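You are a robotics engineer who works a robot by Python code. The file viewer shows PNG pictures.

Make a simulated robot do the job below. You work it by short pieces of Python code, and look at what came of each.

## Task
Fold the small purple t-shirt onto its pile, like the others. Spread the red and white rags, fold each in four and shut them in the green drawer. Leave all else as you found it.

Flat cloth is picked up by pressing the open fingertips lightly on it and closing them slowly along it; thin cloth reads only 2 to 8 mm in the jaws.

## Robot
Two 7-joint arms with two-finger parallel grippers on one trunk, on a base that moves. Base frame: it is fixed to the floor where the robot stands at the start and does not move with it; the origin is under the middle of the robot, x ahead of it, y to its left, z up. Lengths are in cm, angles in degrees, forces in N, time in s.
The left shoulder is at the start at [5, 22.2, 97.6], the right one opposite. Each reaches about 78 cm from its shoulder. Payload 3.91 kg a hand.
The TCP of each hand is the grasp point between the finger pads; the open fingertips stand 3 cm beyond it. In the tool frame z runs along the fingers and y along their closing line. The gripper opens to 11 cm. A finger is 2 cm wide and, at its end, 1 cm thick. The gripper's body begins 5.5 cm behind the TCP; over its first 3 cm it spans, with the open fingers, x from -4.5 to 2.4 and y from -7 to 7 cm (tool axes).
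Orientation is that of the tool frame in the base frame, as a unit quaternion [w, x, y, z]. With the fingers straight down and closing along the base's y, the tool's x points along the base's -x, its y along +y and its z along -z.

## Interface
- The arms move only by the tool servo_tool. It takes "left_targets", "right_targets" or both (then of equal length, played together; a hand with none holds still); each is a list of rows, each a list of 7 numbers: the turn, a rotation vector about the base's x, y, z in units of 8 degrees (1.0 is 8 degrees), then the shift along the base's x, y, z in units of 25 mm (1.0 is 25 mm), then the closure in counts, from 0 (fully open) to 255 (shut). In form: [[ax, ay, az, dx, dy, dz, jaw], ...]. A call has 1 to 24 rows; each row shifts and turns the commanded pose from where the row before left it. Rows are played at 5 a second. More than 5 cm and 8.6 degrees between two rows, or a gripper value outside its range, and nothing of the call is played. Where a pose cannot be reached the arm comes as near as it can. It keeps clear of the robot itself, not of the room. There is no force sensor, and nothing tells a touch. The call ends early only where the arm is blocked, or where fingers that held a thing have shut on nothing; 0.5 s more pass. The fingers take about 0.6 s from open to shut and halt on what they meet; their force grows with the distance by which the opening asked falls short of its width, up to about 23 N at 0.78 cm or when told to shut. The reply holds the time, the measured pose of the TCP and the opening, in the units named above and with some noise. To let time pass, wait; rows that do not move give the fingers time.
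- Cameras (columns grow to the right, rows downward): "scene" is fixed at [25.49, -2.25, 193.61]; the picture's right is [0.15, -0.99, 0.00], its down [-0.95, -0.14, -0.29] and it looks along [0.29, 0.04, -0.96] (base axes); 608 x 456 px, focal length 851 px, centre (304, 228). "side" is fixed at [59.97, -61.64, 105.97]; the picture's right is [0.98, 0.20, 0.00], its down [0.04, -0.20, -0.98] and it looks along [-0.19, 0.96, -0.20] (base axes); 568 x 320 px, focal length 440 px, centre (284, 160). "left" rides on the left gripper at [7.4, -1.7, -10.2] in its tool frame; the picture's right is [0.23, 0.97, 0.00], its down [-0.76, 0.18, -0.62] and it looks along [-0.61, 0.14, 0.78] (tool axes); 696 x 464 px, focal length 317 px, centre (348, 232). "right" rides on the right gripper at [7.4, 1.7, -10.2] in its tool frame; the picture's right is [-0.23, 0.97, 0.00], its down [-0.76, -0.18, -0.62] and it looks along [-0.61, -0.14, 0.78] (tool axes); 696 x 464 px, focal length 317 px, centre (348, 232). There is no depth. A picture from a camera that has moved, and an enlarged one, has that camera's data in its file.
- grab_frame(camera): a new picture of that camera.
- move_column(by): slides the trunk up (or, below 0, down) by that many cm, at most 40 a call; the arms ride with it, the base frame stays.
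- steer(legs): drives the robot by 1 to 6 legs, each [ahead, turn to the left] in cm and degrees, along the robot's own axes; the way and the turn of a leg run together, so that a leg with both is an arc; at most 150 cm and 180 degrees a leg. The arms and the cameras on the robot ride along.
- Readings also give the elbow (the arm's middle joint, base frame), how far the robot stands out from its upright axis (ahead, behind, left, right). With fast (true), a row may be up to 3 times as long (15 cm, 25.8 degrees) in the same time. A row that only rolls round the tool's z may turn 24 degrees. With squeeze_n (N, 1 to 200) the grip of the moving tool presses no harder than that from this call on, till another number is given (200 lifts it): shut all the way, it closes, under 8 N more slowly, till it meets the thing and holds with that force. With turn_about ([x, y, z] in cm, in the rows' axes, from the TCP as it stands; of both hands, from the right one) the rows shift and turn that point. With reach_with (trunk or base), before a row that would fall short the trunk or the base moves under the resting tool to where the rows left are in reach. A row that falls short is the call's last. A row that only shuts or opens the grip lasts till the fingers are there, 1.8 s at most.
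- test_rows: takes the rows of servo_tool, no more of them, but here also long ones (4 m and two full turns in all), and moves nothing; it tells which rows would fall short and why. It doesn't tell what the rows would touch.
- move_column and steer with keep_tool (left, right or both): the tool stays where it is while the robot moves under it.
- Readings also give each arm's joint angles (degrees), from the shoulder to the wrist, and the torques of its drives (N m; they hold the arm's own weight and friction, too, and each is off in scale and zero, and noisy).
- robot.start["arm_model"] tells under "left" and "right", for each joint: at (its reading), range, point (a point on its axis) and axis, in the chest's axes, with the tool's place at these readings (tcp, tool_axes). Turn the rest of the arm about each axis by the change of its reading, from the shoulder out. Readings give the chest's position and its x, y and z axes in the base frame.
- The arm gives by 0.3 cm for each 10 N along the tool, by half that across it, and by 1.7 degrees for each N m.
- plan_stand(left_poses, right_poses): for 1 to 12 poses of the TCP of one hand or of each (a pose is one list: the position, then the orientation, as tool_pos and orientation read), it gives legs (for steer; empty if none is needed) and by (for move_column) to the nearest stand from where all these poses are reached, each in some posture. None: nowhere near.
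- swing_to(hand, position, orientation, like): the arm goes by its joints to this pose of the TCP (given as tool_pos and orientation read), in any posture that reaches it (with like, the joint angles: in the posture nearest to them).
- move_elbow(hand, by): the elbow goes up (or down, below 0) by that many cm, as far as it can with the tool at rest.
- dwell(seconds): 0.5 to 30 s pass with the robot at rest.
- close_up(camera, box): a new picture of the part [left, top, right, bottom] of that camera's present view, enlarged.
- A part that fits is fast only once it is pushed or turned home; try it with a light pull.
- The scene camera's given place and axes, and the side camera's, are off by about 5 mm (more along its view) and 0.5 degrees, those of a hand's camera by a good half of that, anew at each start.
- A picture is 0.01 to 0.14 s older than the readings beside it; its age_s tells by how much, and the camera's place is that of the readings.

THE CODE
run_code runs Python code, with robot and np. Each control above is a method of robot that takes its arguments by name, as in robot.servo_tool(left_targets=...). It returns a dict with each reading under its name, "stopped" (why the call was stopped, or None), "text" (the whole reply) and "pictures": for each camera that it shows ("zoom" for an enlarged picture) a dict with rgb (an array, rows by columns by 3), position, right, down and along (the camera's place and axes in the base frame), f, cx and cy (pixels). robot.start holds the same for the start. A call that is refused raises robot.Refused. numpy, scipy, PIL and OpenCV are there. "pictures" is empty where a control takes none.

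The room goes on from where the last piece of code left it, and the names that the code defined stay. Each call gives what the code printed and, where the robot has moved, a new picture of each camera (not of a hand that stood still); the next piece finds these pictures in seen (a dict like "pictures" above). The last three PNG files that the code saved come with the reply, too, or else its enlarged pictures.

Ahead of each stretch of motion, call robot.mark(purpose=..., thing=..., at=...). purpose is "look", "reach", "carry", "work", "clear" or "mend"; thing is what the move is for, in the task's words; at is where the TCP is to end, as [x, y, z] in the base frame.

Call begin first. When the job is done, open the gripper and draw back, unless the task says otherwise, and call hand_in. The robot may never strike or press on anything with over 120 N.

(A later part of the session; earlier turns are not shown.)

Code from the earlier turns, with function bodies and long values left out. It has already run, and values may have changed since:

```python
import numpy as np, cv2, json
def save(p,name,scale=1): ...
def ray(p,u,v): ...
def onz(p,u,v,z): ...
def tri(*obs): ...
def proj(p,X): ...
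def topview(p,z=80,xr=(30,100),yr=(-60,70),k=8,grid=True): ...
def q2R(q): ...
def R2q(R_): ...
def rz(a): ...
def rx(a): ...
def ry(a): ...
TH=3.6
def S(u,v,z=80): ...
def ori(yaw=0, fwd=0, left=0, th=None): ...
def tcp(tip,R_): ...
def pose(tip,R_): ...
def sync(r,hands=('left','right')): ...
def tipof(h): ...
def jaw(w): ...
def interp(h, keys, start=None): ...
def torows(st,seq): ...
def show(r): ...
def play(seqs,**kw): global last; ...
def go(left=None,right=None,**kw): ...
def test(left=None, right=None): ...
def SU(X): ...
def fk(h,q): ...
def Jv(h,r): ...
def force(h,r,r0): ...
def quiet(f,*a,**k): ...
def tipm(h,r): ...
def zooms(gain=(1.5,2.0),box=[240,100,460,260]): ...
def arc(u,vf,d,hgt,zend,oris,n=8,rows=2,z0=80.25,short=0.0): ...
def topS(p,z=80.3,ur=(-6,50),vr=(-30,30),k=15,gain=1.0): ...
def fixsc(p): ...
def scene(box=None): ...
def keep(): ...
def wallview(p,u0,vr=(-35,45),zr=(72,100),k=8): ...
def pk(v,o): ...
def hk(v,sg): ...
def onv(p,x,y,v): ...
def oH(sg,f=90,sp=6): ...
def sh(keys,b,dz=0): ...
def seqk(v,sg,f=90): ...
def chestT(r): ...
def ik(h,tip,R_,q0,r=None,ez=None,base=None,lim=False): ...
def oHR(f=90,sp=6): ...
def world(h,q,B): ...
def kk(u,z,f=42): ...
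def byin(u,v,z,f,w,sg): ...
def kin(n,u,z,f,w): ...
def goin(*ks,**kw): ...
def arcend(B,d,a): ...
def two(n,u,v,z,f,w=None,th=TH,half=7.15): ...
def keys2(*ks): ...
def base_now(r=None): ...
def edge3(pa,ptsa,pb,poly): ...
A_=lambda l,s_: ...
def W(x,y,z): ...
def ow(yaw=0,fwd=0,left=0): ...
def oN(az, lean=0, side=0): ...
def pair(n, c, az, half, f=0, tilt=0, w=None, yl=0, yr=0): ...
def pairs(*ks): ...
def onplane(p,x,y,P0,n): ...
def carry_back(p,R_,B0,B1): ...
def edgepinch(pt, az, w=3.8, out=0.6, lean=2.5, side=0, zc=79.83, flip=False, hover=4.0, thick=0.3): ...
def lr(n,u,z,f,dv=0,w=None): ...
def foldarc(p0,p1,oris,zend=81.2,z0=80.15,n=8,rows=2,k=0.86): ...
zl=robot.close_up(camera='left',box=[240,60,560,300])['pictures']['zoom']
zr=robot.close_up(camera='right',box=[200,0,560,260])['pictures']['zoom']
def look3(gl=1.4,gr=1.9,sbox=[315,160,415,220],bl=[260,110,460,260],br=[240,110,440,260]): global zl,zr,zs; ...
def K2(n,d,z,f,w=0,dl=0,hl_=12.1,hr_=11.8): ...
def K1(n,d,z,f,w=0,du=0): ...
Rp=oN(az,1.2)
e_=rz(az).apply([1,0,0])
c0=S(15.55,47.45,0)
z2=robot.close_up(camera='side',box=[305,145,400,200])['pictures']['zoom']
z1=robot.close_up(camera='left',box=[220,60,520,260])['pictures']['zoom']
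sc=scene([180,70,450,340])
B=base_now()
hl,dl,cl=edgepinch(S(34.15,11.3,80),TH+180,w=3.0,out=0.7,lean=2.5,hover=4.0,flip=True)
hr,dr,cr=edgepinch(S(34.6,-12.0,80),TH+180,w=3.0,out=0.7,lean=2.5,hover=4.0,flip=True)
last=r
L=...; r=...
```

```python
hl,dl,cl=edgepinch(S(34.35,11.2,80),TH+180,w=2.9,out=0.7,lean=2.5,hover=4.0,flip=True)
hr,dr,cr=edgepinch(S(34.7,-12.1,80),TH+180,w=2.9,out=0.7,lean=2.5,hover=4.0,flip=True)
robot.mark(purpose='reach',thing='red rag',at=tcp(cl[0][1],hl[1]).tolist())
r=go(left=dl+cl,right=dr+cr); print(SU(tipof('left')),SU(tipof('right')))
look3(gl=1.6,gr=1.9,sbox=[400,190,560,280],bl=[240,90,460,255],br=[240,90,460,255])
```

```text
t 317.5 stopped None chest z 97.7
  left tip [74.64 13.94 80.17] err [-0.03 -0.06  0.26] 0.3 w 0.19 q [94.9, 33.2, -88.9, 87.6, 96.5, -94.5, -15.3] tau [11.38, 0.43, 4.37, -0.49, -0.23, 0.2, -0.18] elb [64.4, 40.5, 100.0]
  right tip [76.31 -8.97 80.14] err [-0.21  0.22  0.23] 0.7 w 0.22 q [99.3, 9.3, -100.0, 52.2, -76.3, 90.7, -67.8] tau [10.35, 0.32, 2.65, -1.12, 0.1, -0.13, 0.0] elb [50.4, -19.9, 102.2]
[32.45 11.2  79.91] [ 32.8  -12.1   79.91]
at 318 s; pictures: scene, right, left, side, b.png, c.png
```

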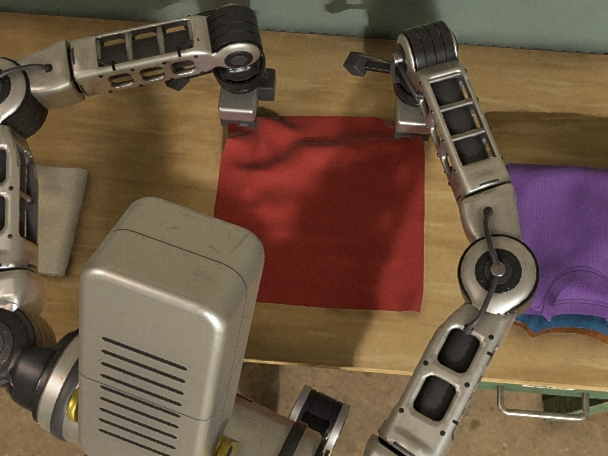

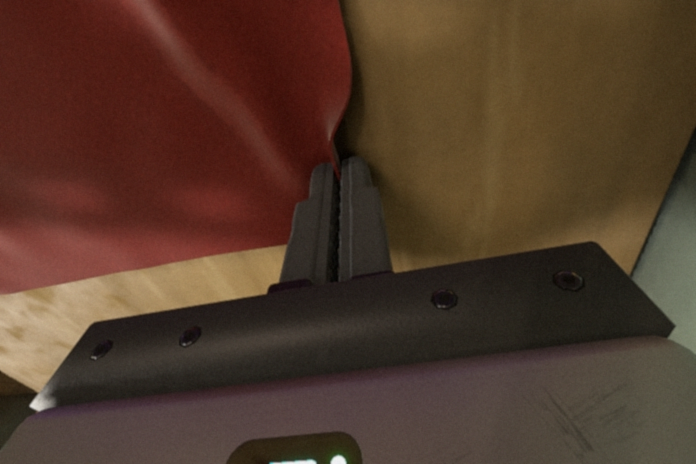

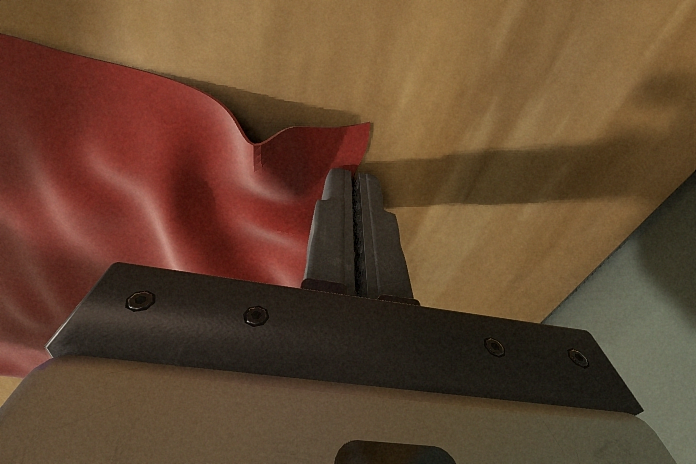

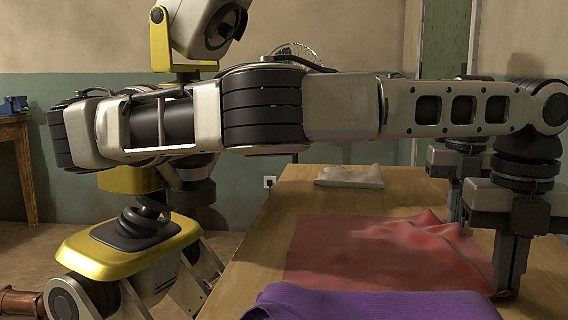

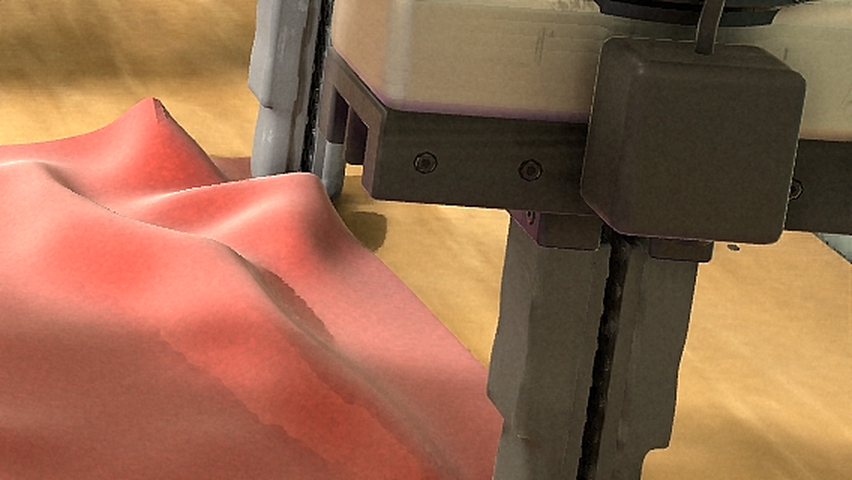

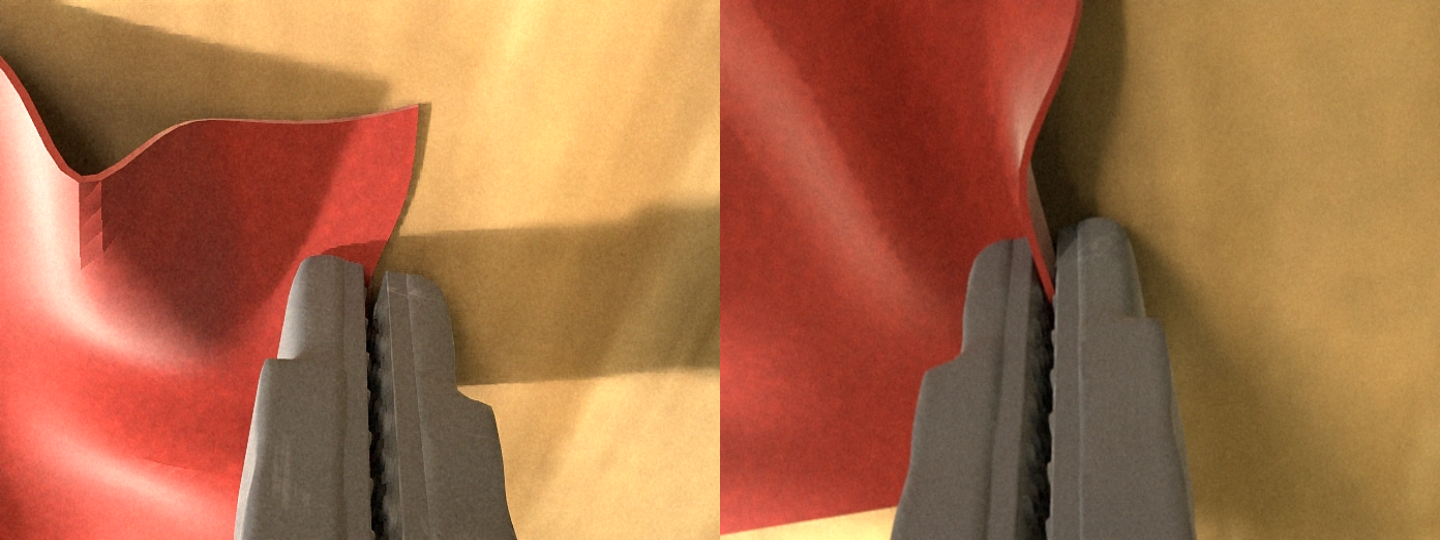

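```python
z1=robot.close_up(camera='left',box=[315,140,400,225])['pictures']['zoom']; save(np.clip(z1['rgb']*2.2,0,255),'a.png',1.5)
z2=robot.close_up(camera='side',box=[430,195,490,235])['pictures']['zoom']; save(np.clip(z2['rgb']*1.8,0,255),'b.png',1.5)
print(r['text'][:1500])
```

```text
clock: 317.5
left_tool_pos: [74.78, 13.96, 83.17]
left_orientation: [-0.014, 0.684, 0.729, -0.018]
left_grip_width: 0.19
left_joint angles: [94.9, 33.2, -88.9, 87.6, 96.5, -94.5, -15.3]
left_joint torques: [11.38, 0.43, 4.37, -0.49, -0.23, 0.2, -0.18]
left_elbow: [64.4, 40.5, 100.0]
right_tool_pos: [76.42, -8.99, 83.14]
right_orientation: [-0.016, 0.685, 0.728, -0.01]
right_grip_width: 0.22
right_joint angles: [99.3, 9.3, -100.0, 52.2, -76.3, 90.7, -67.8]
right_joint torques: [10.35, 0.32, 2.65, -1.12, 0.1, -0.13, 0.0]
right_elbow: [50.4, -19.9, 102.2]
left joints allow a turn about the tool's z of: [150.0, -190.0]
right joints allow a turn about the tool's z of: [250.0, -100.0]
trunk travel left (down, up): [-21.9, 26.4]
robot x, y, heading: [24.3, 13.62, -16.3]
stands out: [63.0, 29.0, 43.0, 32.0]
chest position: [24.36, 13.85, 97.7]
chest axes: [[0.96, -0.2798, 0.001], [0.2798, 0.96, 0.0001], [-0.001, 0.0002, 1.0]]
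at 318 s; pictures: a.png, b.png
```

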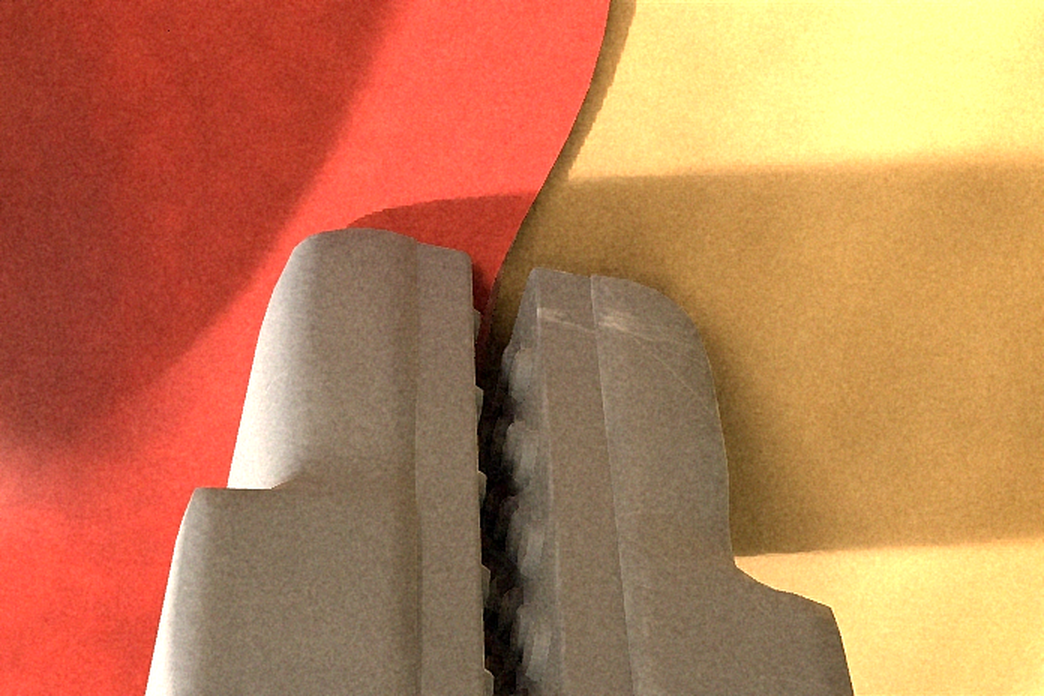

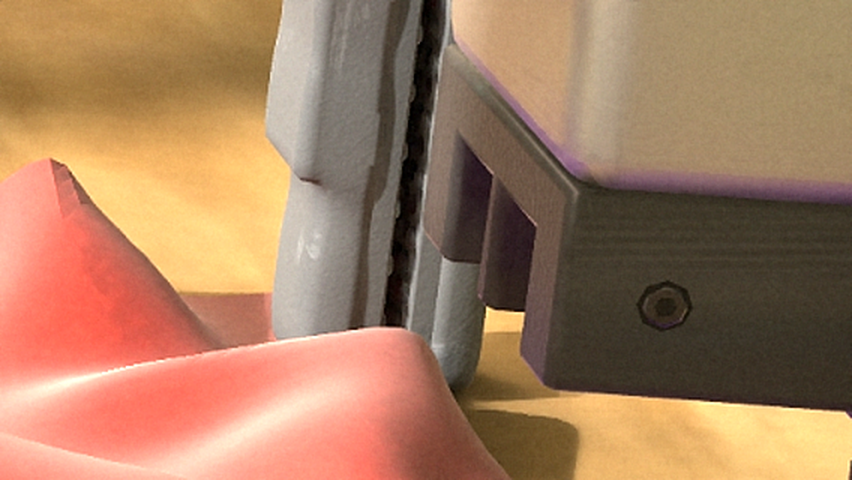

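```python
Rq=oN(TH,-1.0)
robot.mark(purpose='mend',thing='red rag',at=tcp(S(32.5,11.0,80),Rq).tolist())
L=[(2,S(32.45,11.2,81.0),Rq,0.6),(3,S(31.7,11.0,81.0),Rq,2.9),(2,S(31.7,11.0,79.87),Rq,2.9),(1,None,None,None),(3,S(33.6,11.0,79.87),Rq,2.9),(1,None,None,None),(8,S(32.45,11.0,79.9),Rq,0.6),(2,None,None,0)]
r=go(left=L)
look3(gl=1.6,gr=1.9,sbox=[400,190,560,280],bl=[240,90,460,255],br=[240,90,460,255])
```

```text
t 323.1 stopped None chest z 97.76
  left tip [74.75 13.83 80.22] err [0.05 0.02 0.32] 0.3 w 0.19 q [95.3, 33.2, -89.3, 88.7, 95.4, -93.8, -14.1] tau [10.73, 0.28, 4.42, -0.51, -0.04, -0.06, -0.19] elb [64.4, 40.6, 100.2]
  right tip [76.31 -8.97 80.14] err [-0.21  0.22  0.23] 0.7 w 0.22 q [99.3, 9.3, -100.1, 52.2, -76.3, 90.7, -67.8] tau [10.13, 0.06, 2.5, -1.37, 0.04, -0.18, 0.0] elb [50.4, -19.9, 102.2]
at 323 s; pictures: scene, side, b.png, c.png
```

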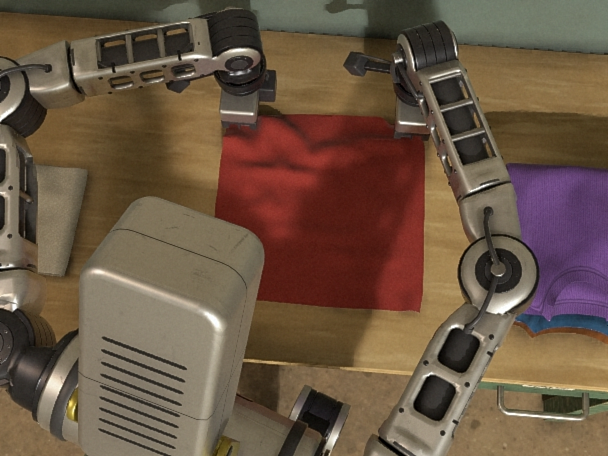

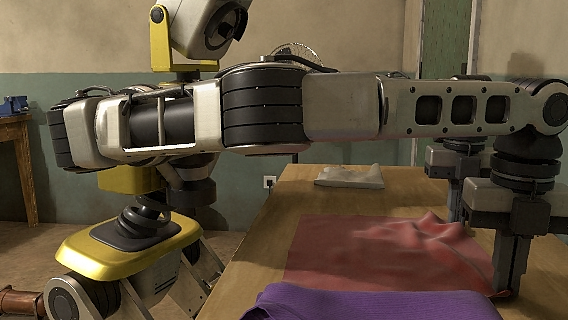

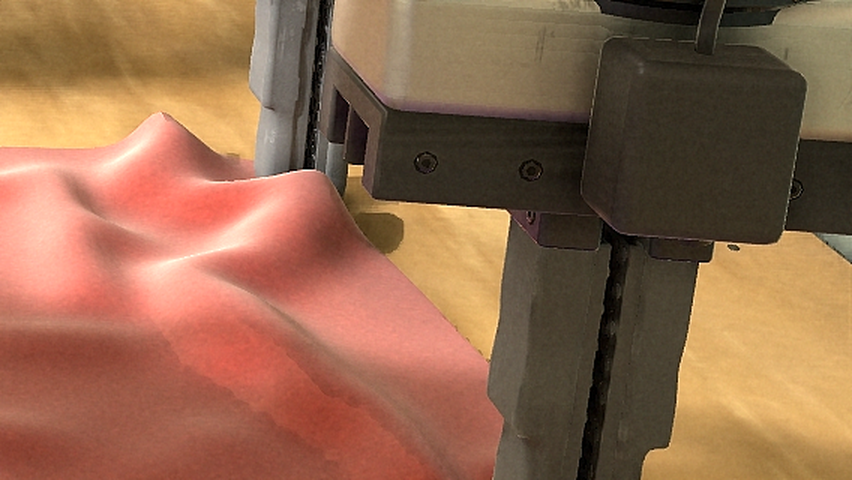

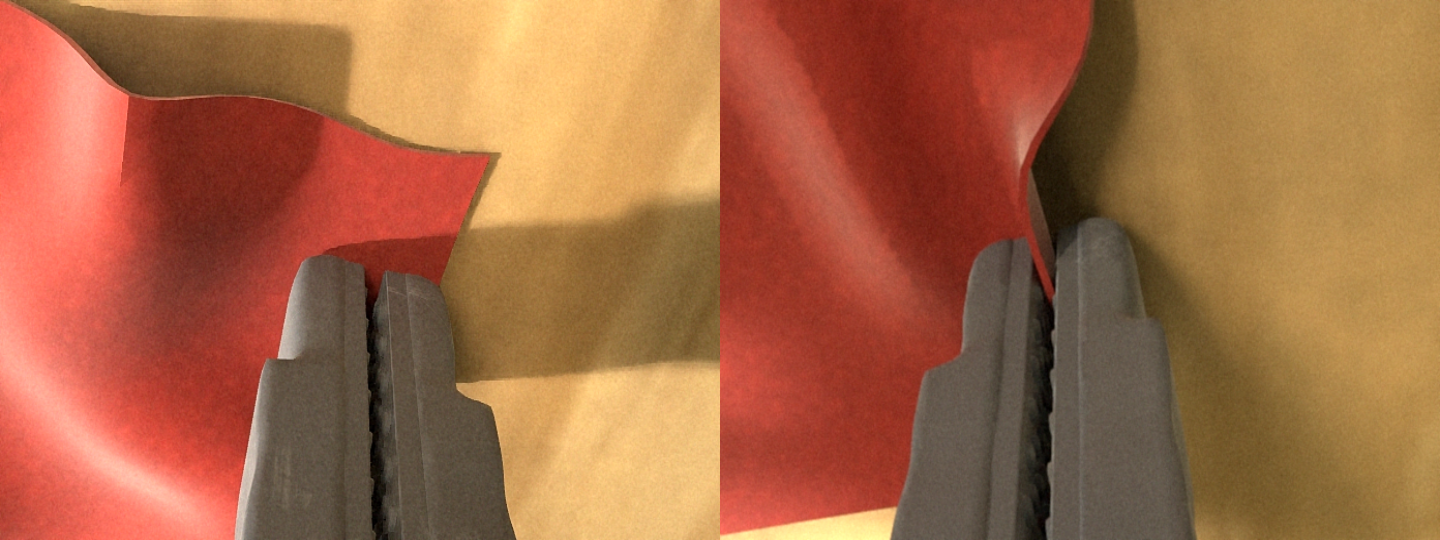

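```python
save(topS(zl,80.15,(26,40),(3,19),40,1.6),'a.png')
print(SU(onz(zl,490*696/720,155*464/540,80.15)),SU(onz(zl,441*696/720,283*464/540,80.15)))
e0=SU(onz(zl,441*696/720,283*464/540,80.15))[0]-0.05
hl,dl,cl=edgepinch(S(e0,11.0,80),TH+180,w=4.1,out=0.7,lean=2.0,hover=1.2,flip=True)
robot.mark(purpose='mend',thing='red rag',at=tcp(cl[0][1],hl[1]).tolist())
L=[(2,S(32.45,11.0,81.0),Rq,0.6),(3,)+hl]+dl[1:]+[(10,)+cl[0][1:],cl[1]]
r=go(left=L); print(SU(tipof('left')))
look3(gl=1.6,gr=1.9,sbox=[400,190,560,280],bl=[240,90,460,255],br=[240,90,460,255])
```

```text
[33.85 13.66 80.15] [33.7  11.67 80.15]
t 328.3 stopped None chest z 97.76
  left tip [72.87 13.72 80.22] err [0.07 0.04 0.31] 0.4 w 0.17 q [94.7, 34.2, -88.2, 92.7, 96.0, -94.4, -11.4] tau [10.28, 1.01, 4.75, 0.09, -0.15, 0.16, -0.21] elb [64.3, 41.1, 99.9]
  right tip [76.31 -8.97 80.14] err [-0.21  0.22  0.23] 0.7 w 0.22 q [99.3, 9.3, -100.1, 52.2, -76.3, 90.7, -67.8] tau [10.3, 0.04, 2.6, -1.42, 0.08, -0.17, -0.02] elb [50.4, -19.9, 102.2]
[30.55 11.   79.91]
at 328 s; pictures: scene, left, side, a.png, b.png, c.png
```

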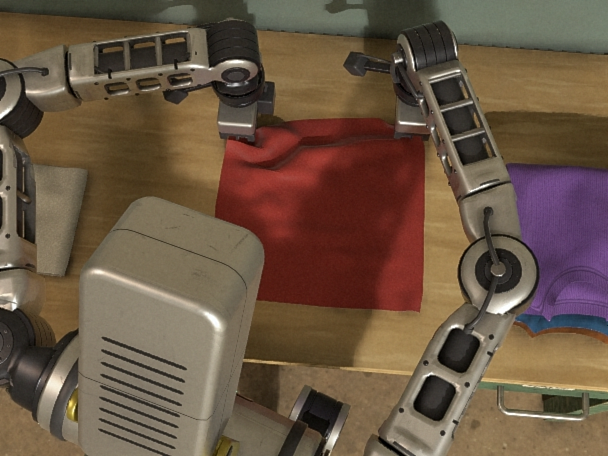

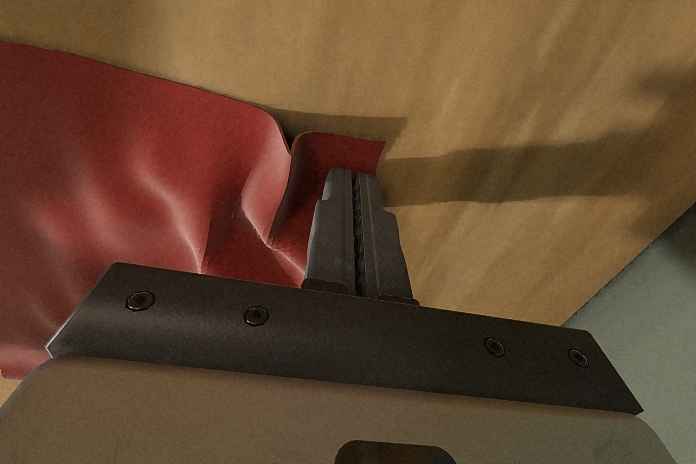

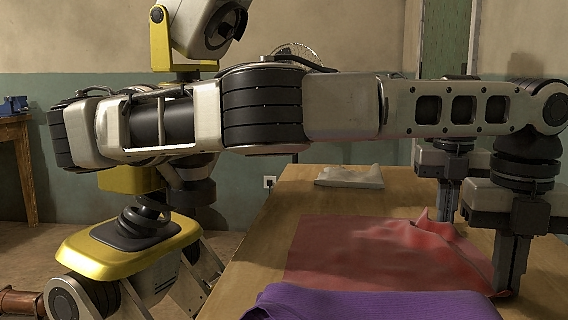

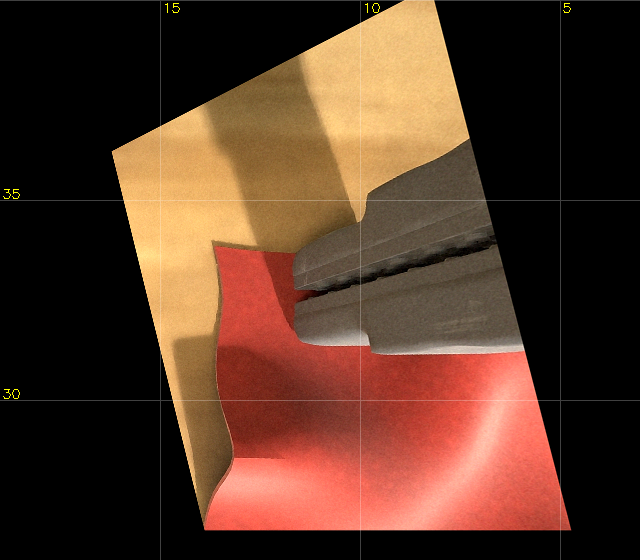

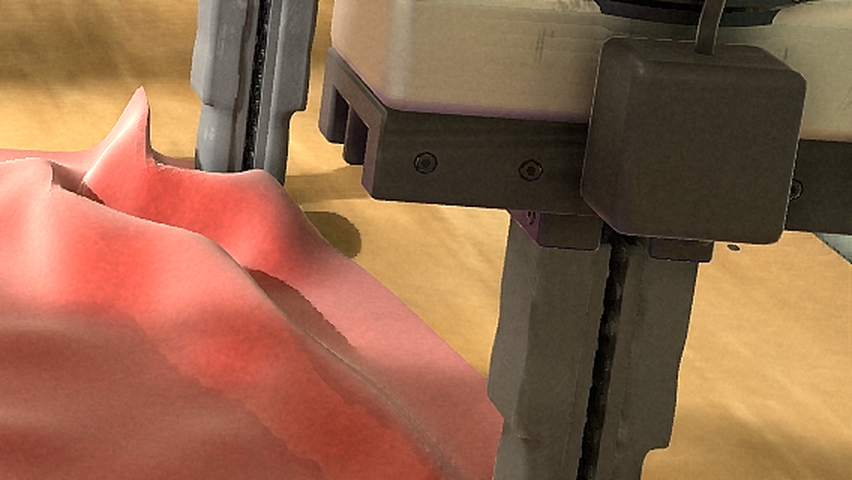

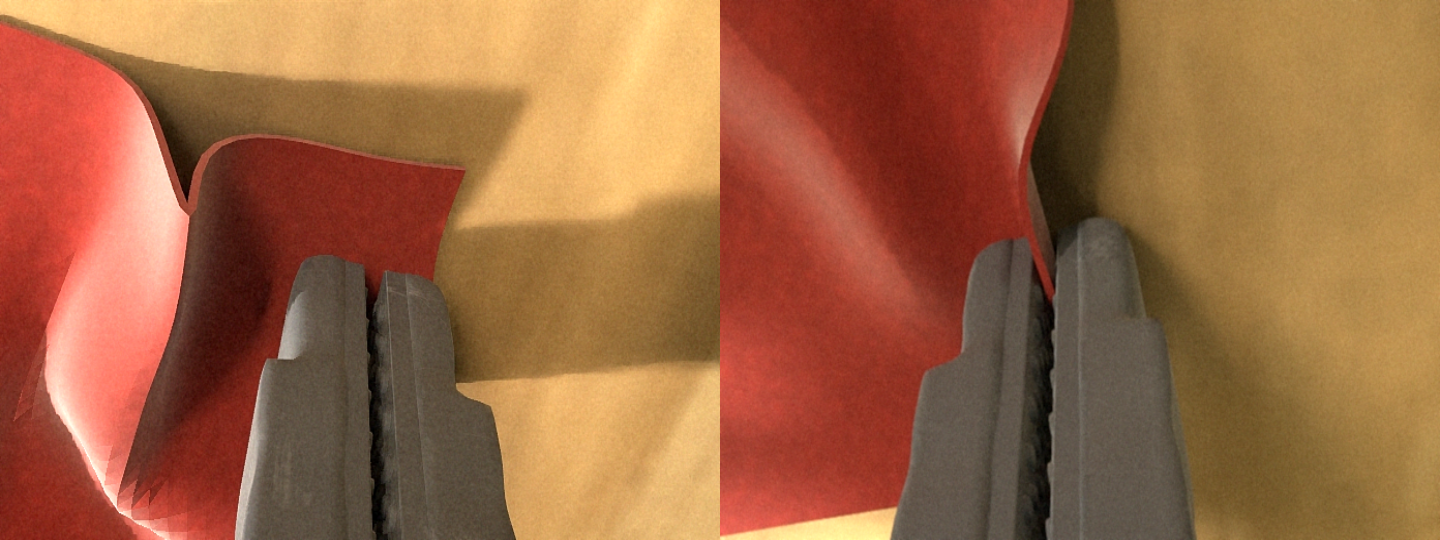

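```python
robot.mark(purpose='mend',thing='red rag',at=tcp(S(33.3,11.6,83),Rq).tolist())
L=[(5,S(33.4,11.6,79.95),Rq,0),(1,None,None,None),(3,S(33.2,11.6,83.0),Rq,3.8)]
r=go(left=L)
look3(gl=1.6,gr=1.9,sbox=[400,195,500,252],bl=[240,70,460,235],br=[240,90,460,255]); save(topS(zl,80.15,(26,40),(3,19),40,1.6),'a.png')
```

```text
t 330.6 stopped None chest z 97.62
  left tip [75.44 14.51 83.05] err [0.03 0.05 0.05] 0.2 w 3.77 q [98.3, 33.4, -88.2, 86.6, 97.6, -97.0, -16.2] tau [13.73, 0.6, 6.09, -0.45, -0.05, -0.03, -0.12] elb [64.2, 40.7, 101.4]
  right tip [76.32 -8.97 80.14] err [-0.2   0.22  0.23] 0.7 w 0.22 q [99.4, 9.3, -100.0, 52.2, -76.2, 90.9, -67.8] tau [10.37, -0.21, 2.53, -1.58, -0.01, -0.2, 0.01] elb [50.4, -19.9, 102.1]
at 331 s; pictures: scene, left, side, b.png, c.png, a.png
```

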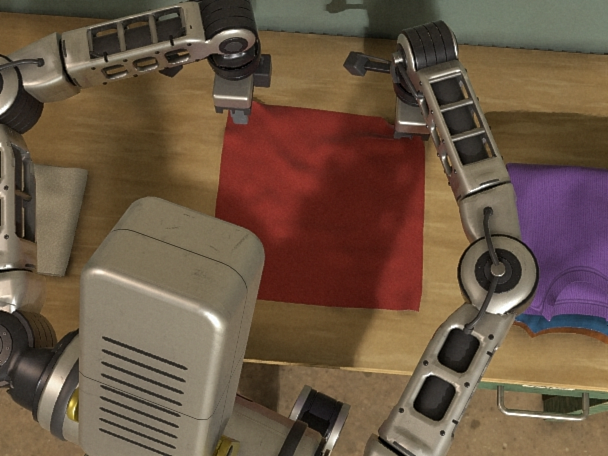

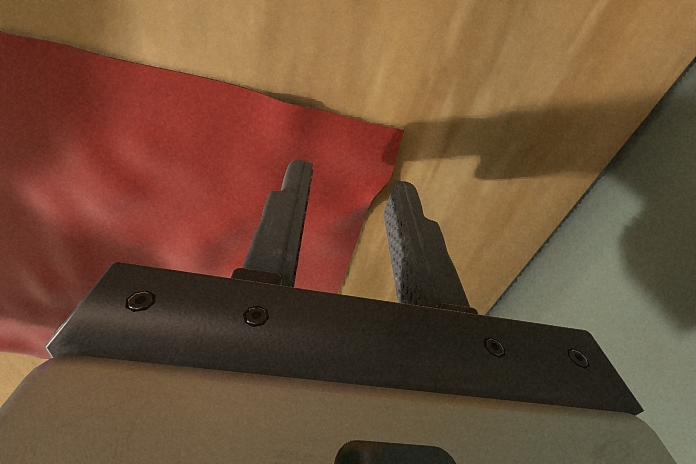

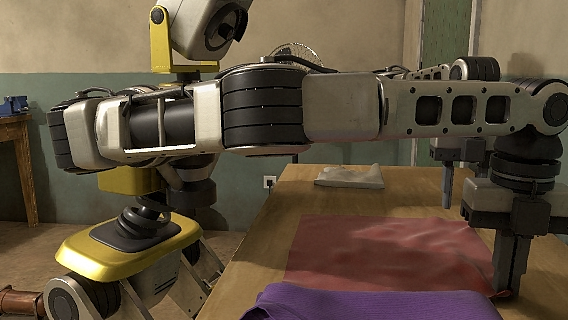

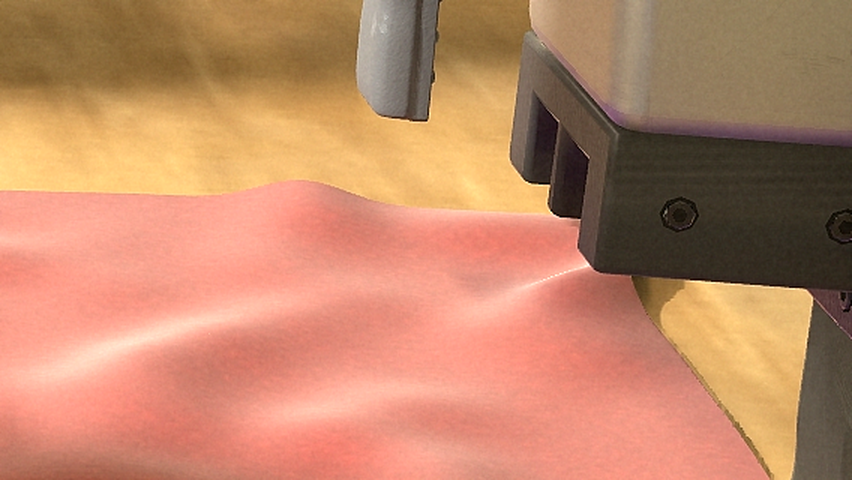

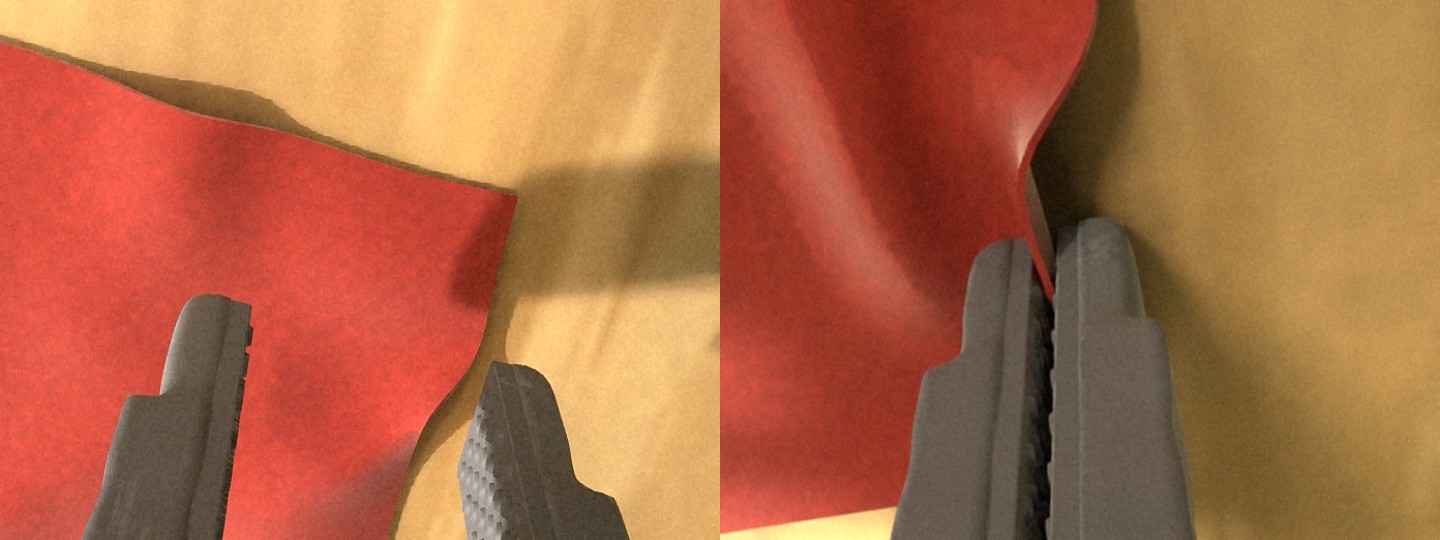

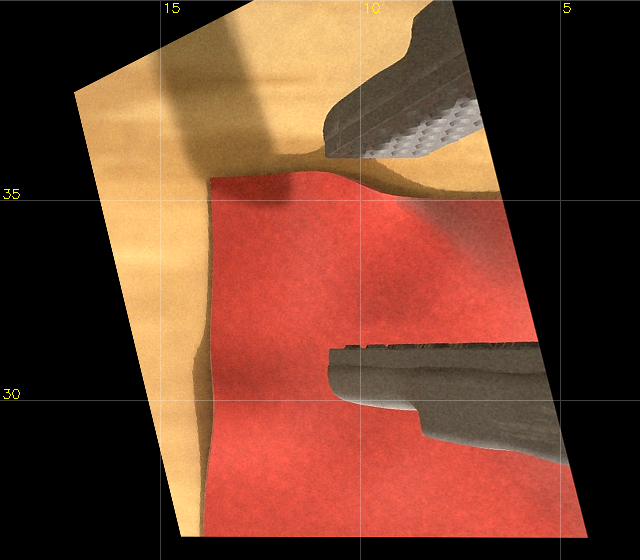

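```python
hl,dl,cl=edgepinch(S(35.5,10.5,80),TH+180,w=3.7,out=0.7,lean=1.8,hover=1.5,flip=True)
robot.mark(purpose='mend',thing='red rag',at=tcp(cl[0][1],hl[1]).tolist())
L=[(2,)+hl]+dl[1:]+cl
r=go(left=L); print(SU(tipof('left')))
look3(gl=1.6,gr=1.9,sbox=[400,190,560,280],bl=[240,90,460,255],br=[240,90,460,255])
```

```text
t 334.3 stopped None chest z 97.62
  left tip [75.1  13.34 80.15] err [0.01 0.01 0.24] 0.4 w 0.26 q [94.8, 31.9, -88.6, 86.6, 95.4, -94.5, -15.1] tau [11.03, 0.18, 4.48, -0.17, -0.26, 0.35, -0.17] elb [64.5, 39.9, 99.9]
  right tip [76.31 -8.98 80.14] err [-0.21  0.22  0.23] 0.6 w 0.22 q [99.4, 9.3, -100.0, 52.2, -76.3, 90.8, -67.8] tau [10.24, 0.1, 2.72, -1.26, 0.1, -0.14, -0.03] elb [50.4, -19.9, 102.1]
[32.8  10.5  79.91]
at 334 s; pictures: scene, left, side, b.png, c.png
```

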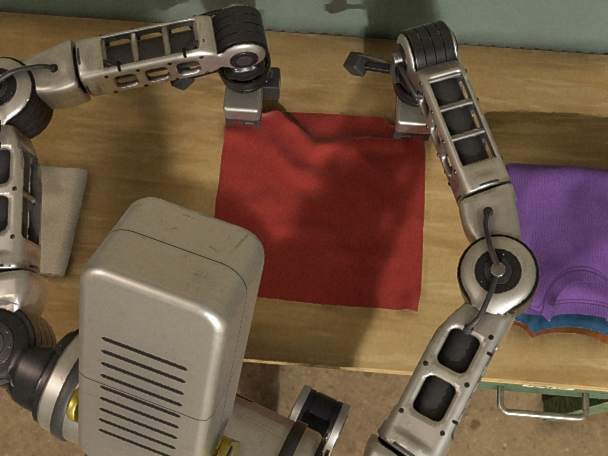

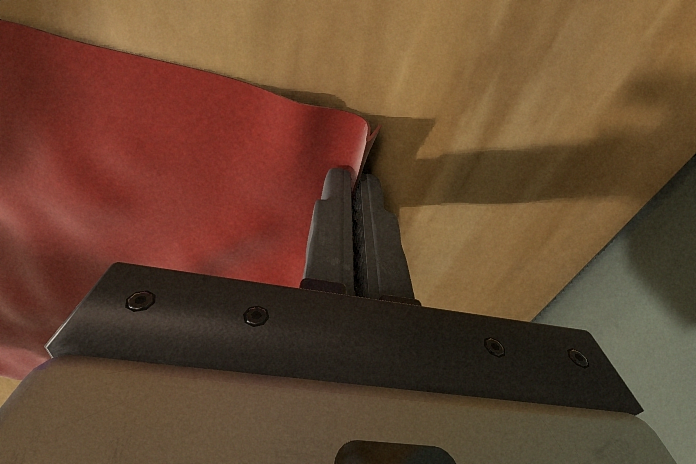

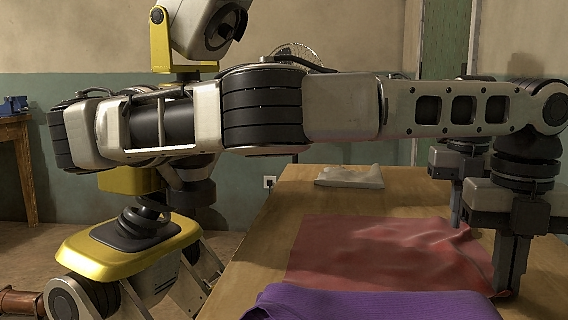

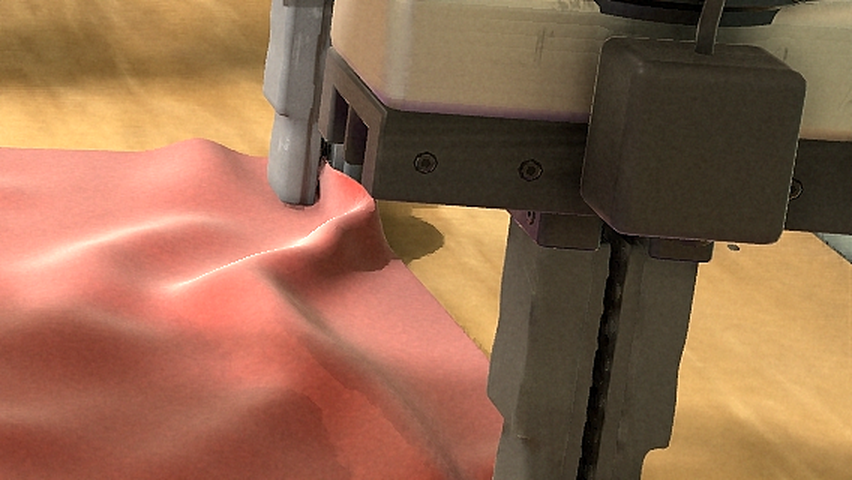

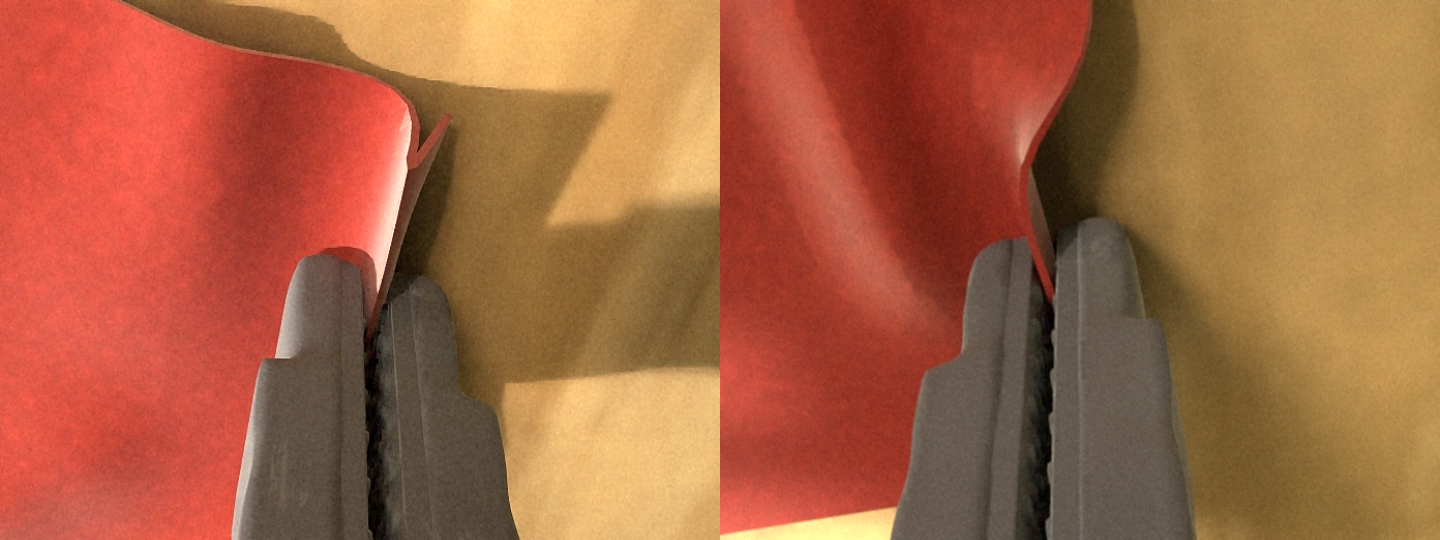

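```python
A=TH; n_=rz(A).apply([1,0,0]); l_=rz(A).apply([0,1,0]); C0=S(5.8,-0.3,0)
def K2(n,d,z,f,w=0,dl=0,hl_=11.3,hr_=12.3,dz=0):
    R_=ori(-90,f,0,th=A)
    return (n,C0+n_*(d+dl)+l_*hl_+W(0,0,z+dz),R_,w),(n,C0+n_*(d-dl)-l_*hr_+W(0,0,z-dz),R_,w)
ks=[K2(2,26.4,82.4,2,hl_=11.1,hr_=12.1),K2(3,22.5,86.6,14,dz=-0.1),K2(3,18.2,90.4,28,dz=-0.2)]
L=[k[0] for k in ks]; Rk=[k[1] for k in ks]
robot.mark(purpose='work',thing='red rag',at=tcp(*K2(1,2.2,81.5,46)[1][1:3]).tolist())
t=quiet(test,L,Rk); print(t['text'][:300])
if 'every row' in t['text']:
    r=go(left=L,right=Rk)
    if r['stopped'] is None:
        r=robot.steer(legs=[[-13,0]],keep_tool='both'); last=r; show(r); print(base_now())
    look3(gl=1.6,gr=1.7,sbox=[270,130,500,310],bl=[0,0,464,348],br=[0,0,464,348])
    sc=scene([180,70,450,340]); save(topS(sc,80.15,(0,36),(-20,20),22,1.3),'a.png')
```

```text
every row is in reach
t 336.5 stopped None chest z 97.68
  left tip [66.3  13.33 90.19] err [ 0.03  0.05 -0.01] 0.2 w 0.26 q [111.4, 32.4, -86.3, 122.4, 86.6, -102.2, 17.4] tau [9.78, 0.61, 5.12, -2.18, -0.54, -0.28, -0.2] elb [62.8, 40.7, 107.3]
  right tip [67.56 -9.97 90.51] err [-0.19  0.27 -0.09] 0.7 w 0.22 q [116.0, 41.9, -97.0, 111.2, -89.6, 74.1, -38.7] tau [8.68, -0.5, 3.86, -2.62, -0.81, -0.23, 0.03] elb [38.2, -32.5, 107.7]
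t 340.2 stopped None chest z 97.75
  left tip [66.18 13.25 90.16] err [-0.08 -0.03 -0.04] 0.2 w 0.26 q [107.4, 26.3, -90.5, 93.9, 78.1, -94.5, -4.4] tau [13.53, 0.79, 5.87, -1.58, -0.69, -0.18, -0.17] elb [51.4, 40.9, 106.0]
  right tip [ 67.47 -10.08  90.54] err [-0.28  0.16 -0.06] 0.6 w 0.22 q [109.2, 28.0, -97.4, 76.0, -86.9, 70.8, -60.5] tau [10.89, 0.65, 4.22, -2.89, -0.54, -0.33, 0.01] elb [31.7, -24.2, 106.5]
(11.88, 17.5, -16.33812847888162, 97.75)
at 340 s; pictures: scene, right, left, side, b.png, c.png, a.png
```

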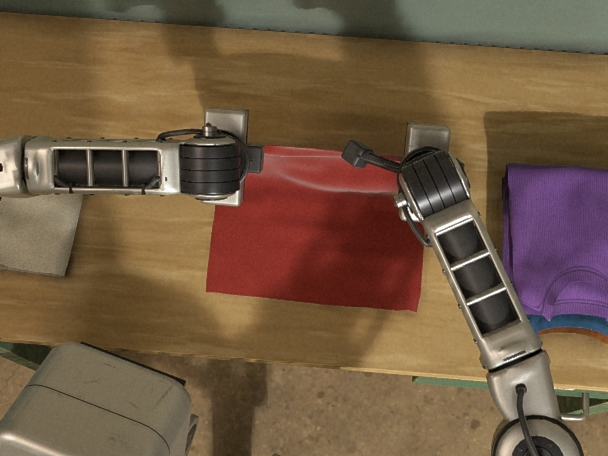

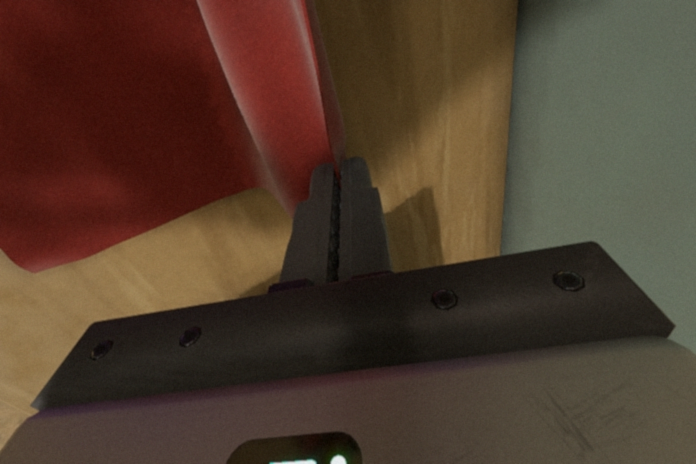

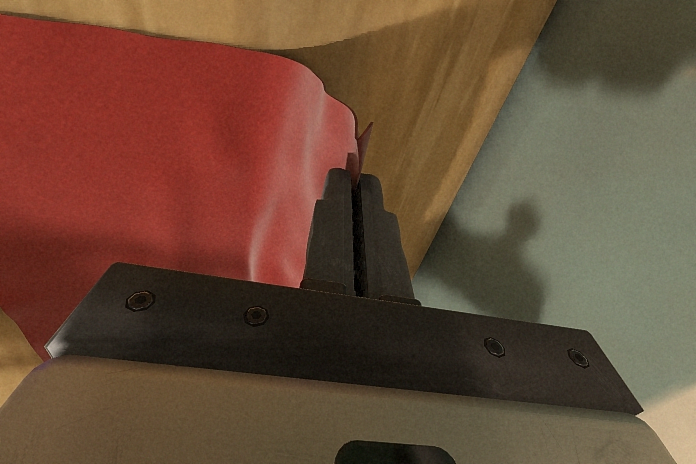

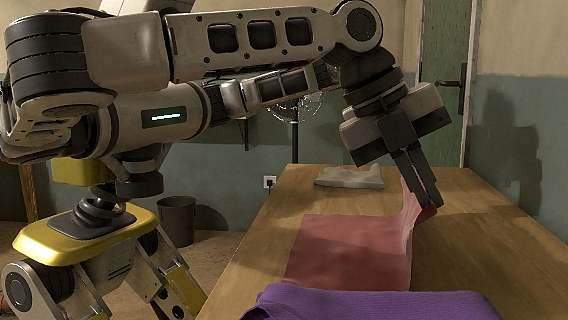

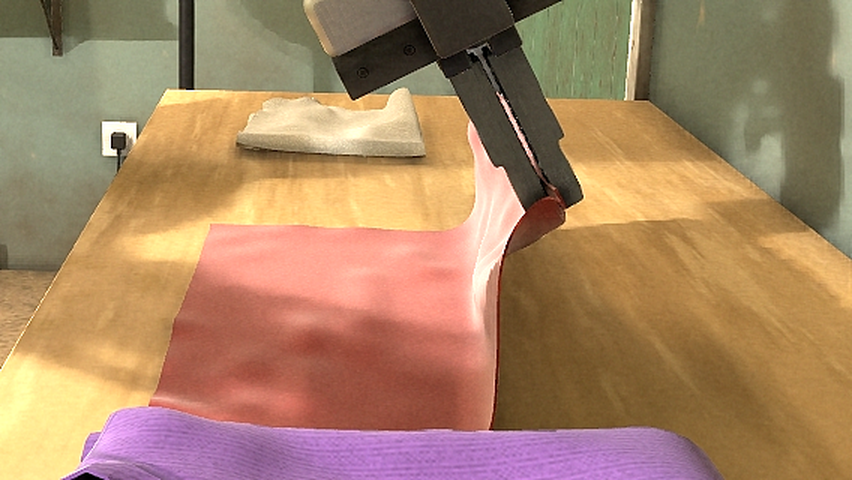

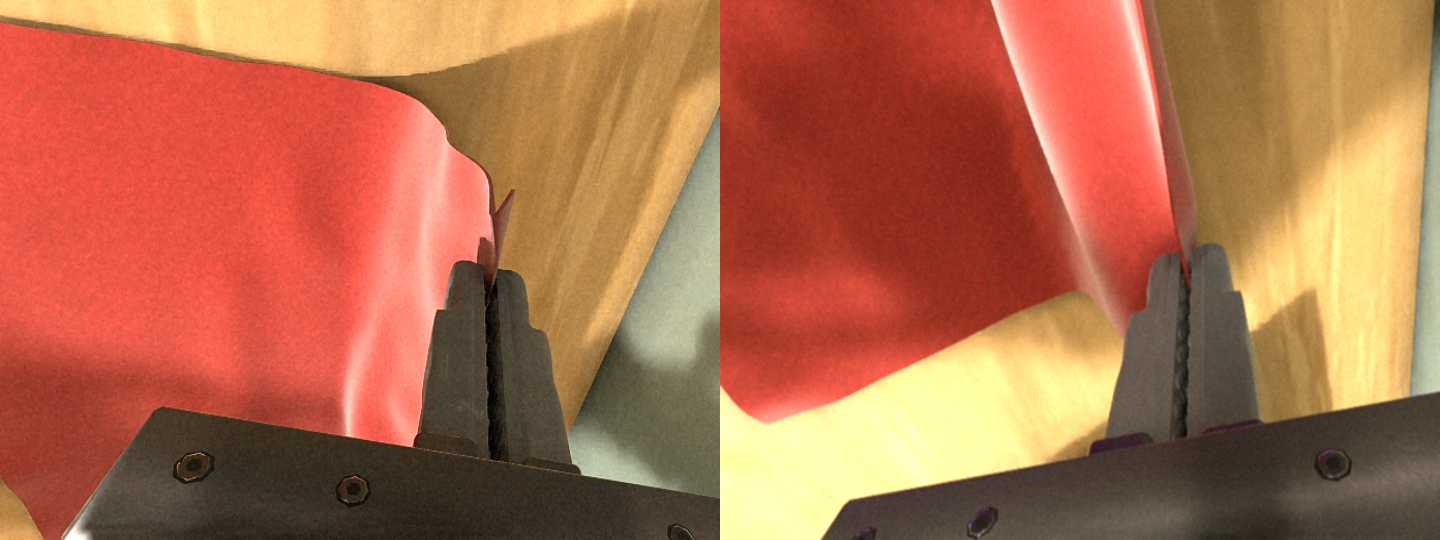

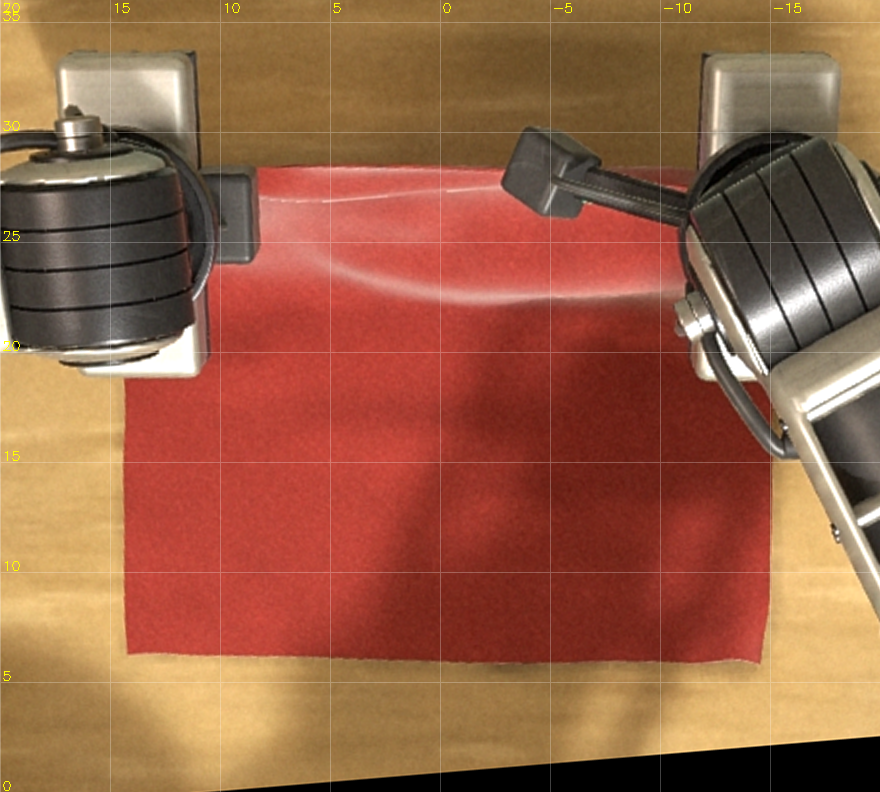

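```python
A=TH-0.7; n_=rz(A).apply([1,0,0]); l_=rz(A).apply([0,1,0]); C0=S(6.05,-0.3,0)
ks=[K2(3,13,90.0,38,dl=0.3),K2(3,9.0,86.0,46,dl=0.4),K2(4,4.6,81.9,46,dl=0.4)]
L=[k[0] for k in ks]; Rk=[k[1] for k in ks]
kx=[K2(1,2.0,81.5,46,dl=0.4),K2(1,-0.6,82.9,46,dl=0.4),K2(1,0.5,87,26)]
t=quiet(test,L+[k[0] for k in kx],Rk+[k[1] for k in kx]); print(t['text'][:500])
if 'every row' in t['text']:
    r=go(left=L,right=Rk); look3(gl=1.6,gr=1.7,sbox=[260,190,460,302],bl=[220,60,500,270],br=[200,0,540,255])
    sc=scene([180,70,450,340]); save(topS(sc,80.3,(0,30),(-20,20),24,1.3),'a.png')
```

```text
every row is in reach
t 342.8 stopped None chest z 97.84
  left tip [53.34 12.39 81.85] err [-0.13 -0.02 -0.04] 0.2 w 0.26 q [108.9, 14.9, -106.8, 127.1, 62.7, -99.7, 40.5] tau [9.82, 2.05, 4.45, -0.45, -0.61, -0.55, -0.28] elb [51.3, 35.1, 106.8]
  right tip [ 53.57 -10.96  81.88] err [-0.31  0.2  -0.02] 0.5 w 0.19 q [101.7, 60.1, -104.7, 130.5, -129.5, 56.6, -24.7] tau [7.25, -0.84, 3.89, -1.55, -0.66, -0.12, -0.03] elb [19.0, -33.6, 100.7]
at 343 s; pictures: scene, right, left, side, b.png, c.png, a.png
```

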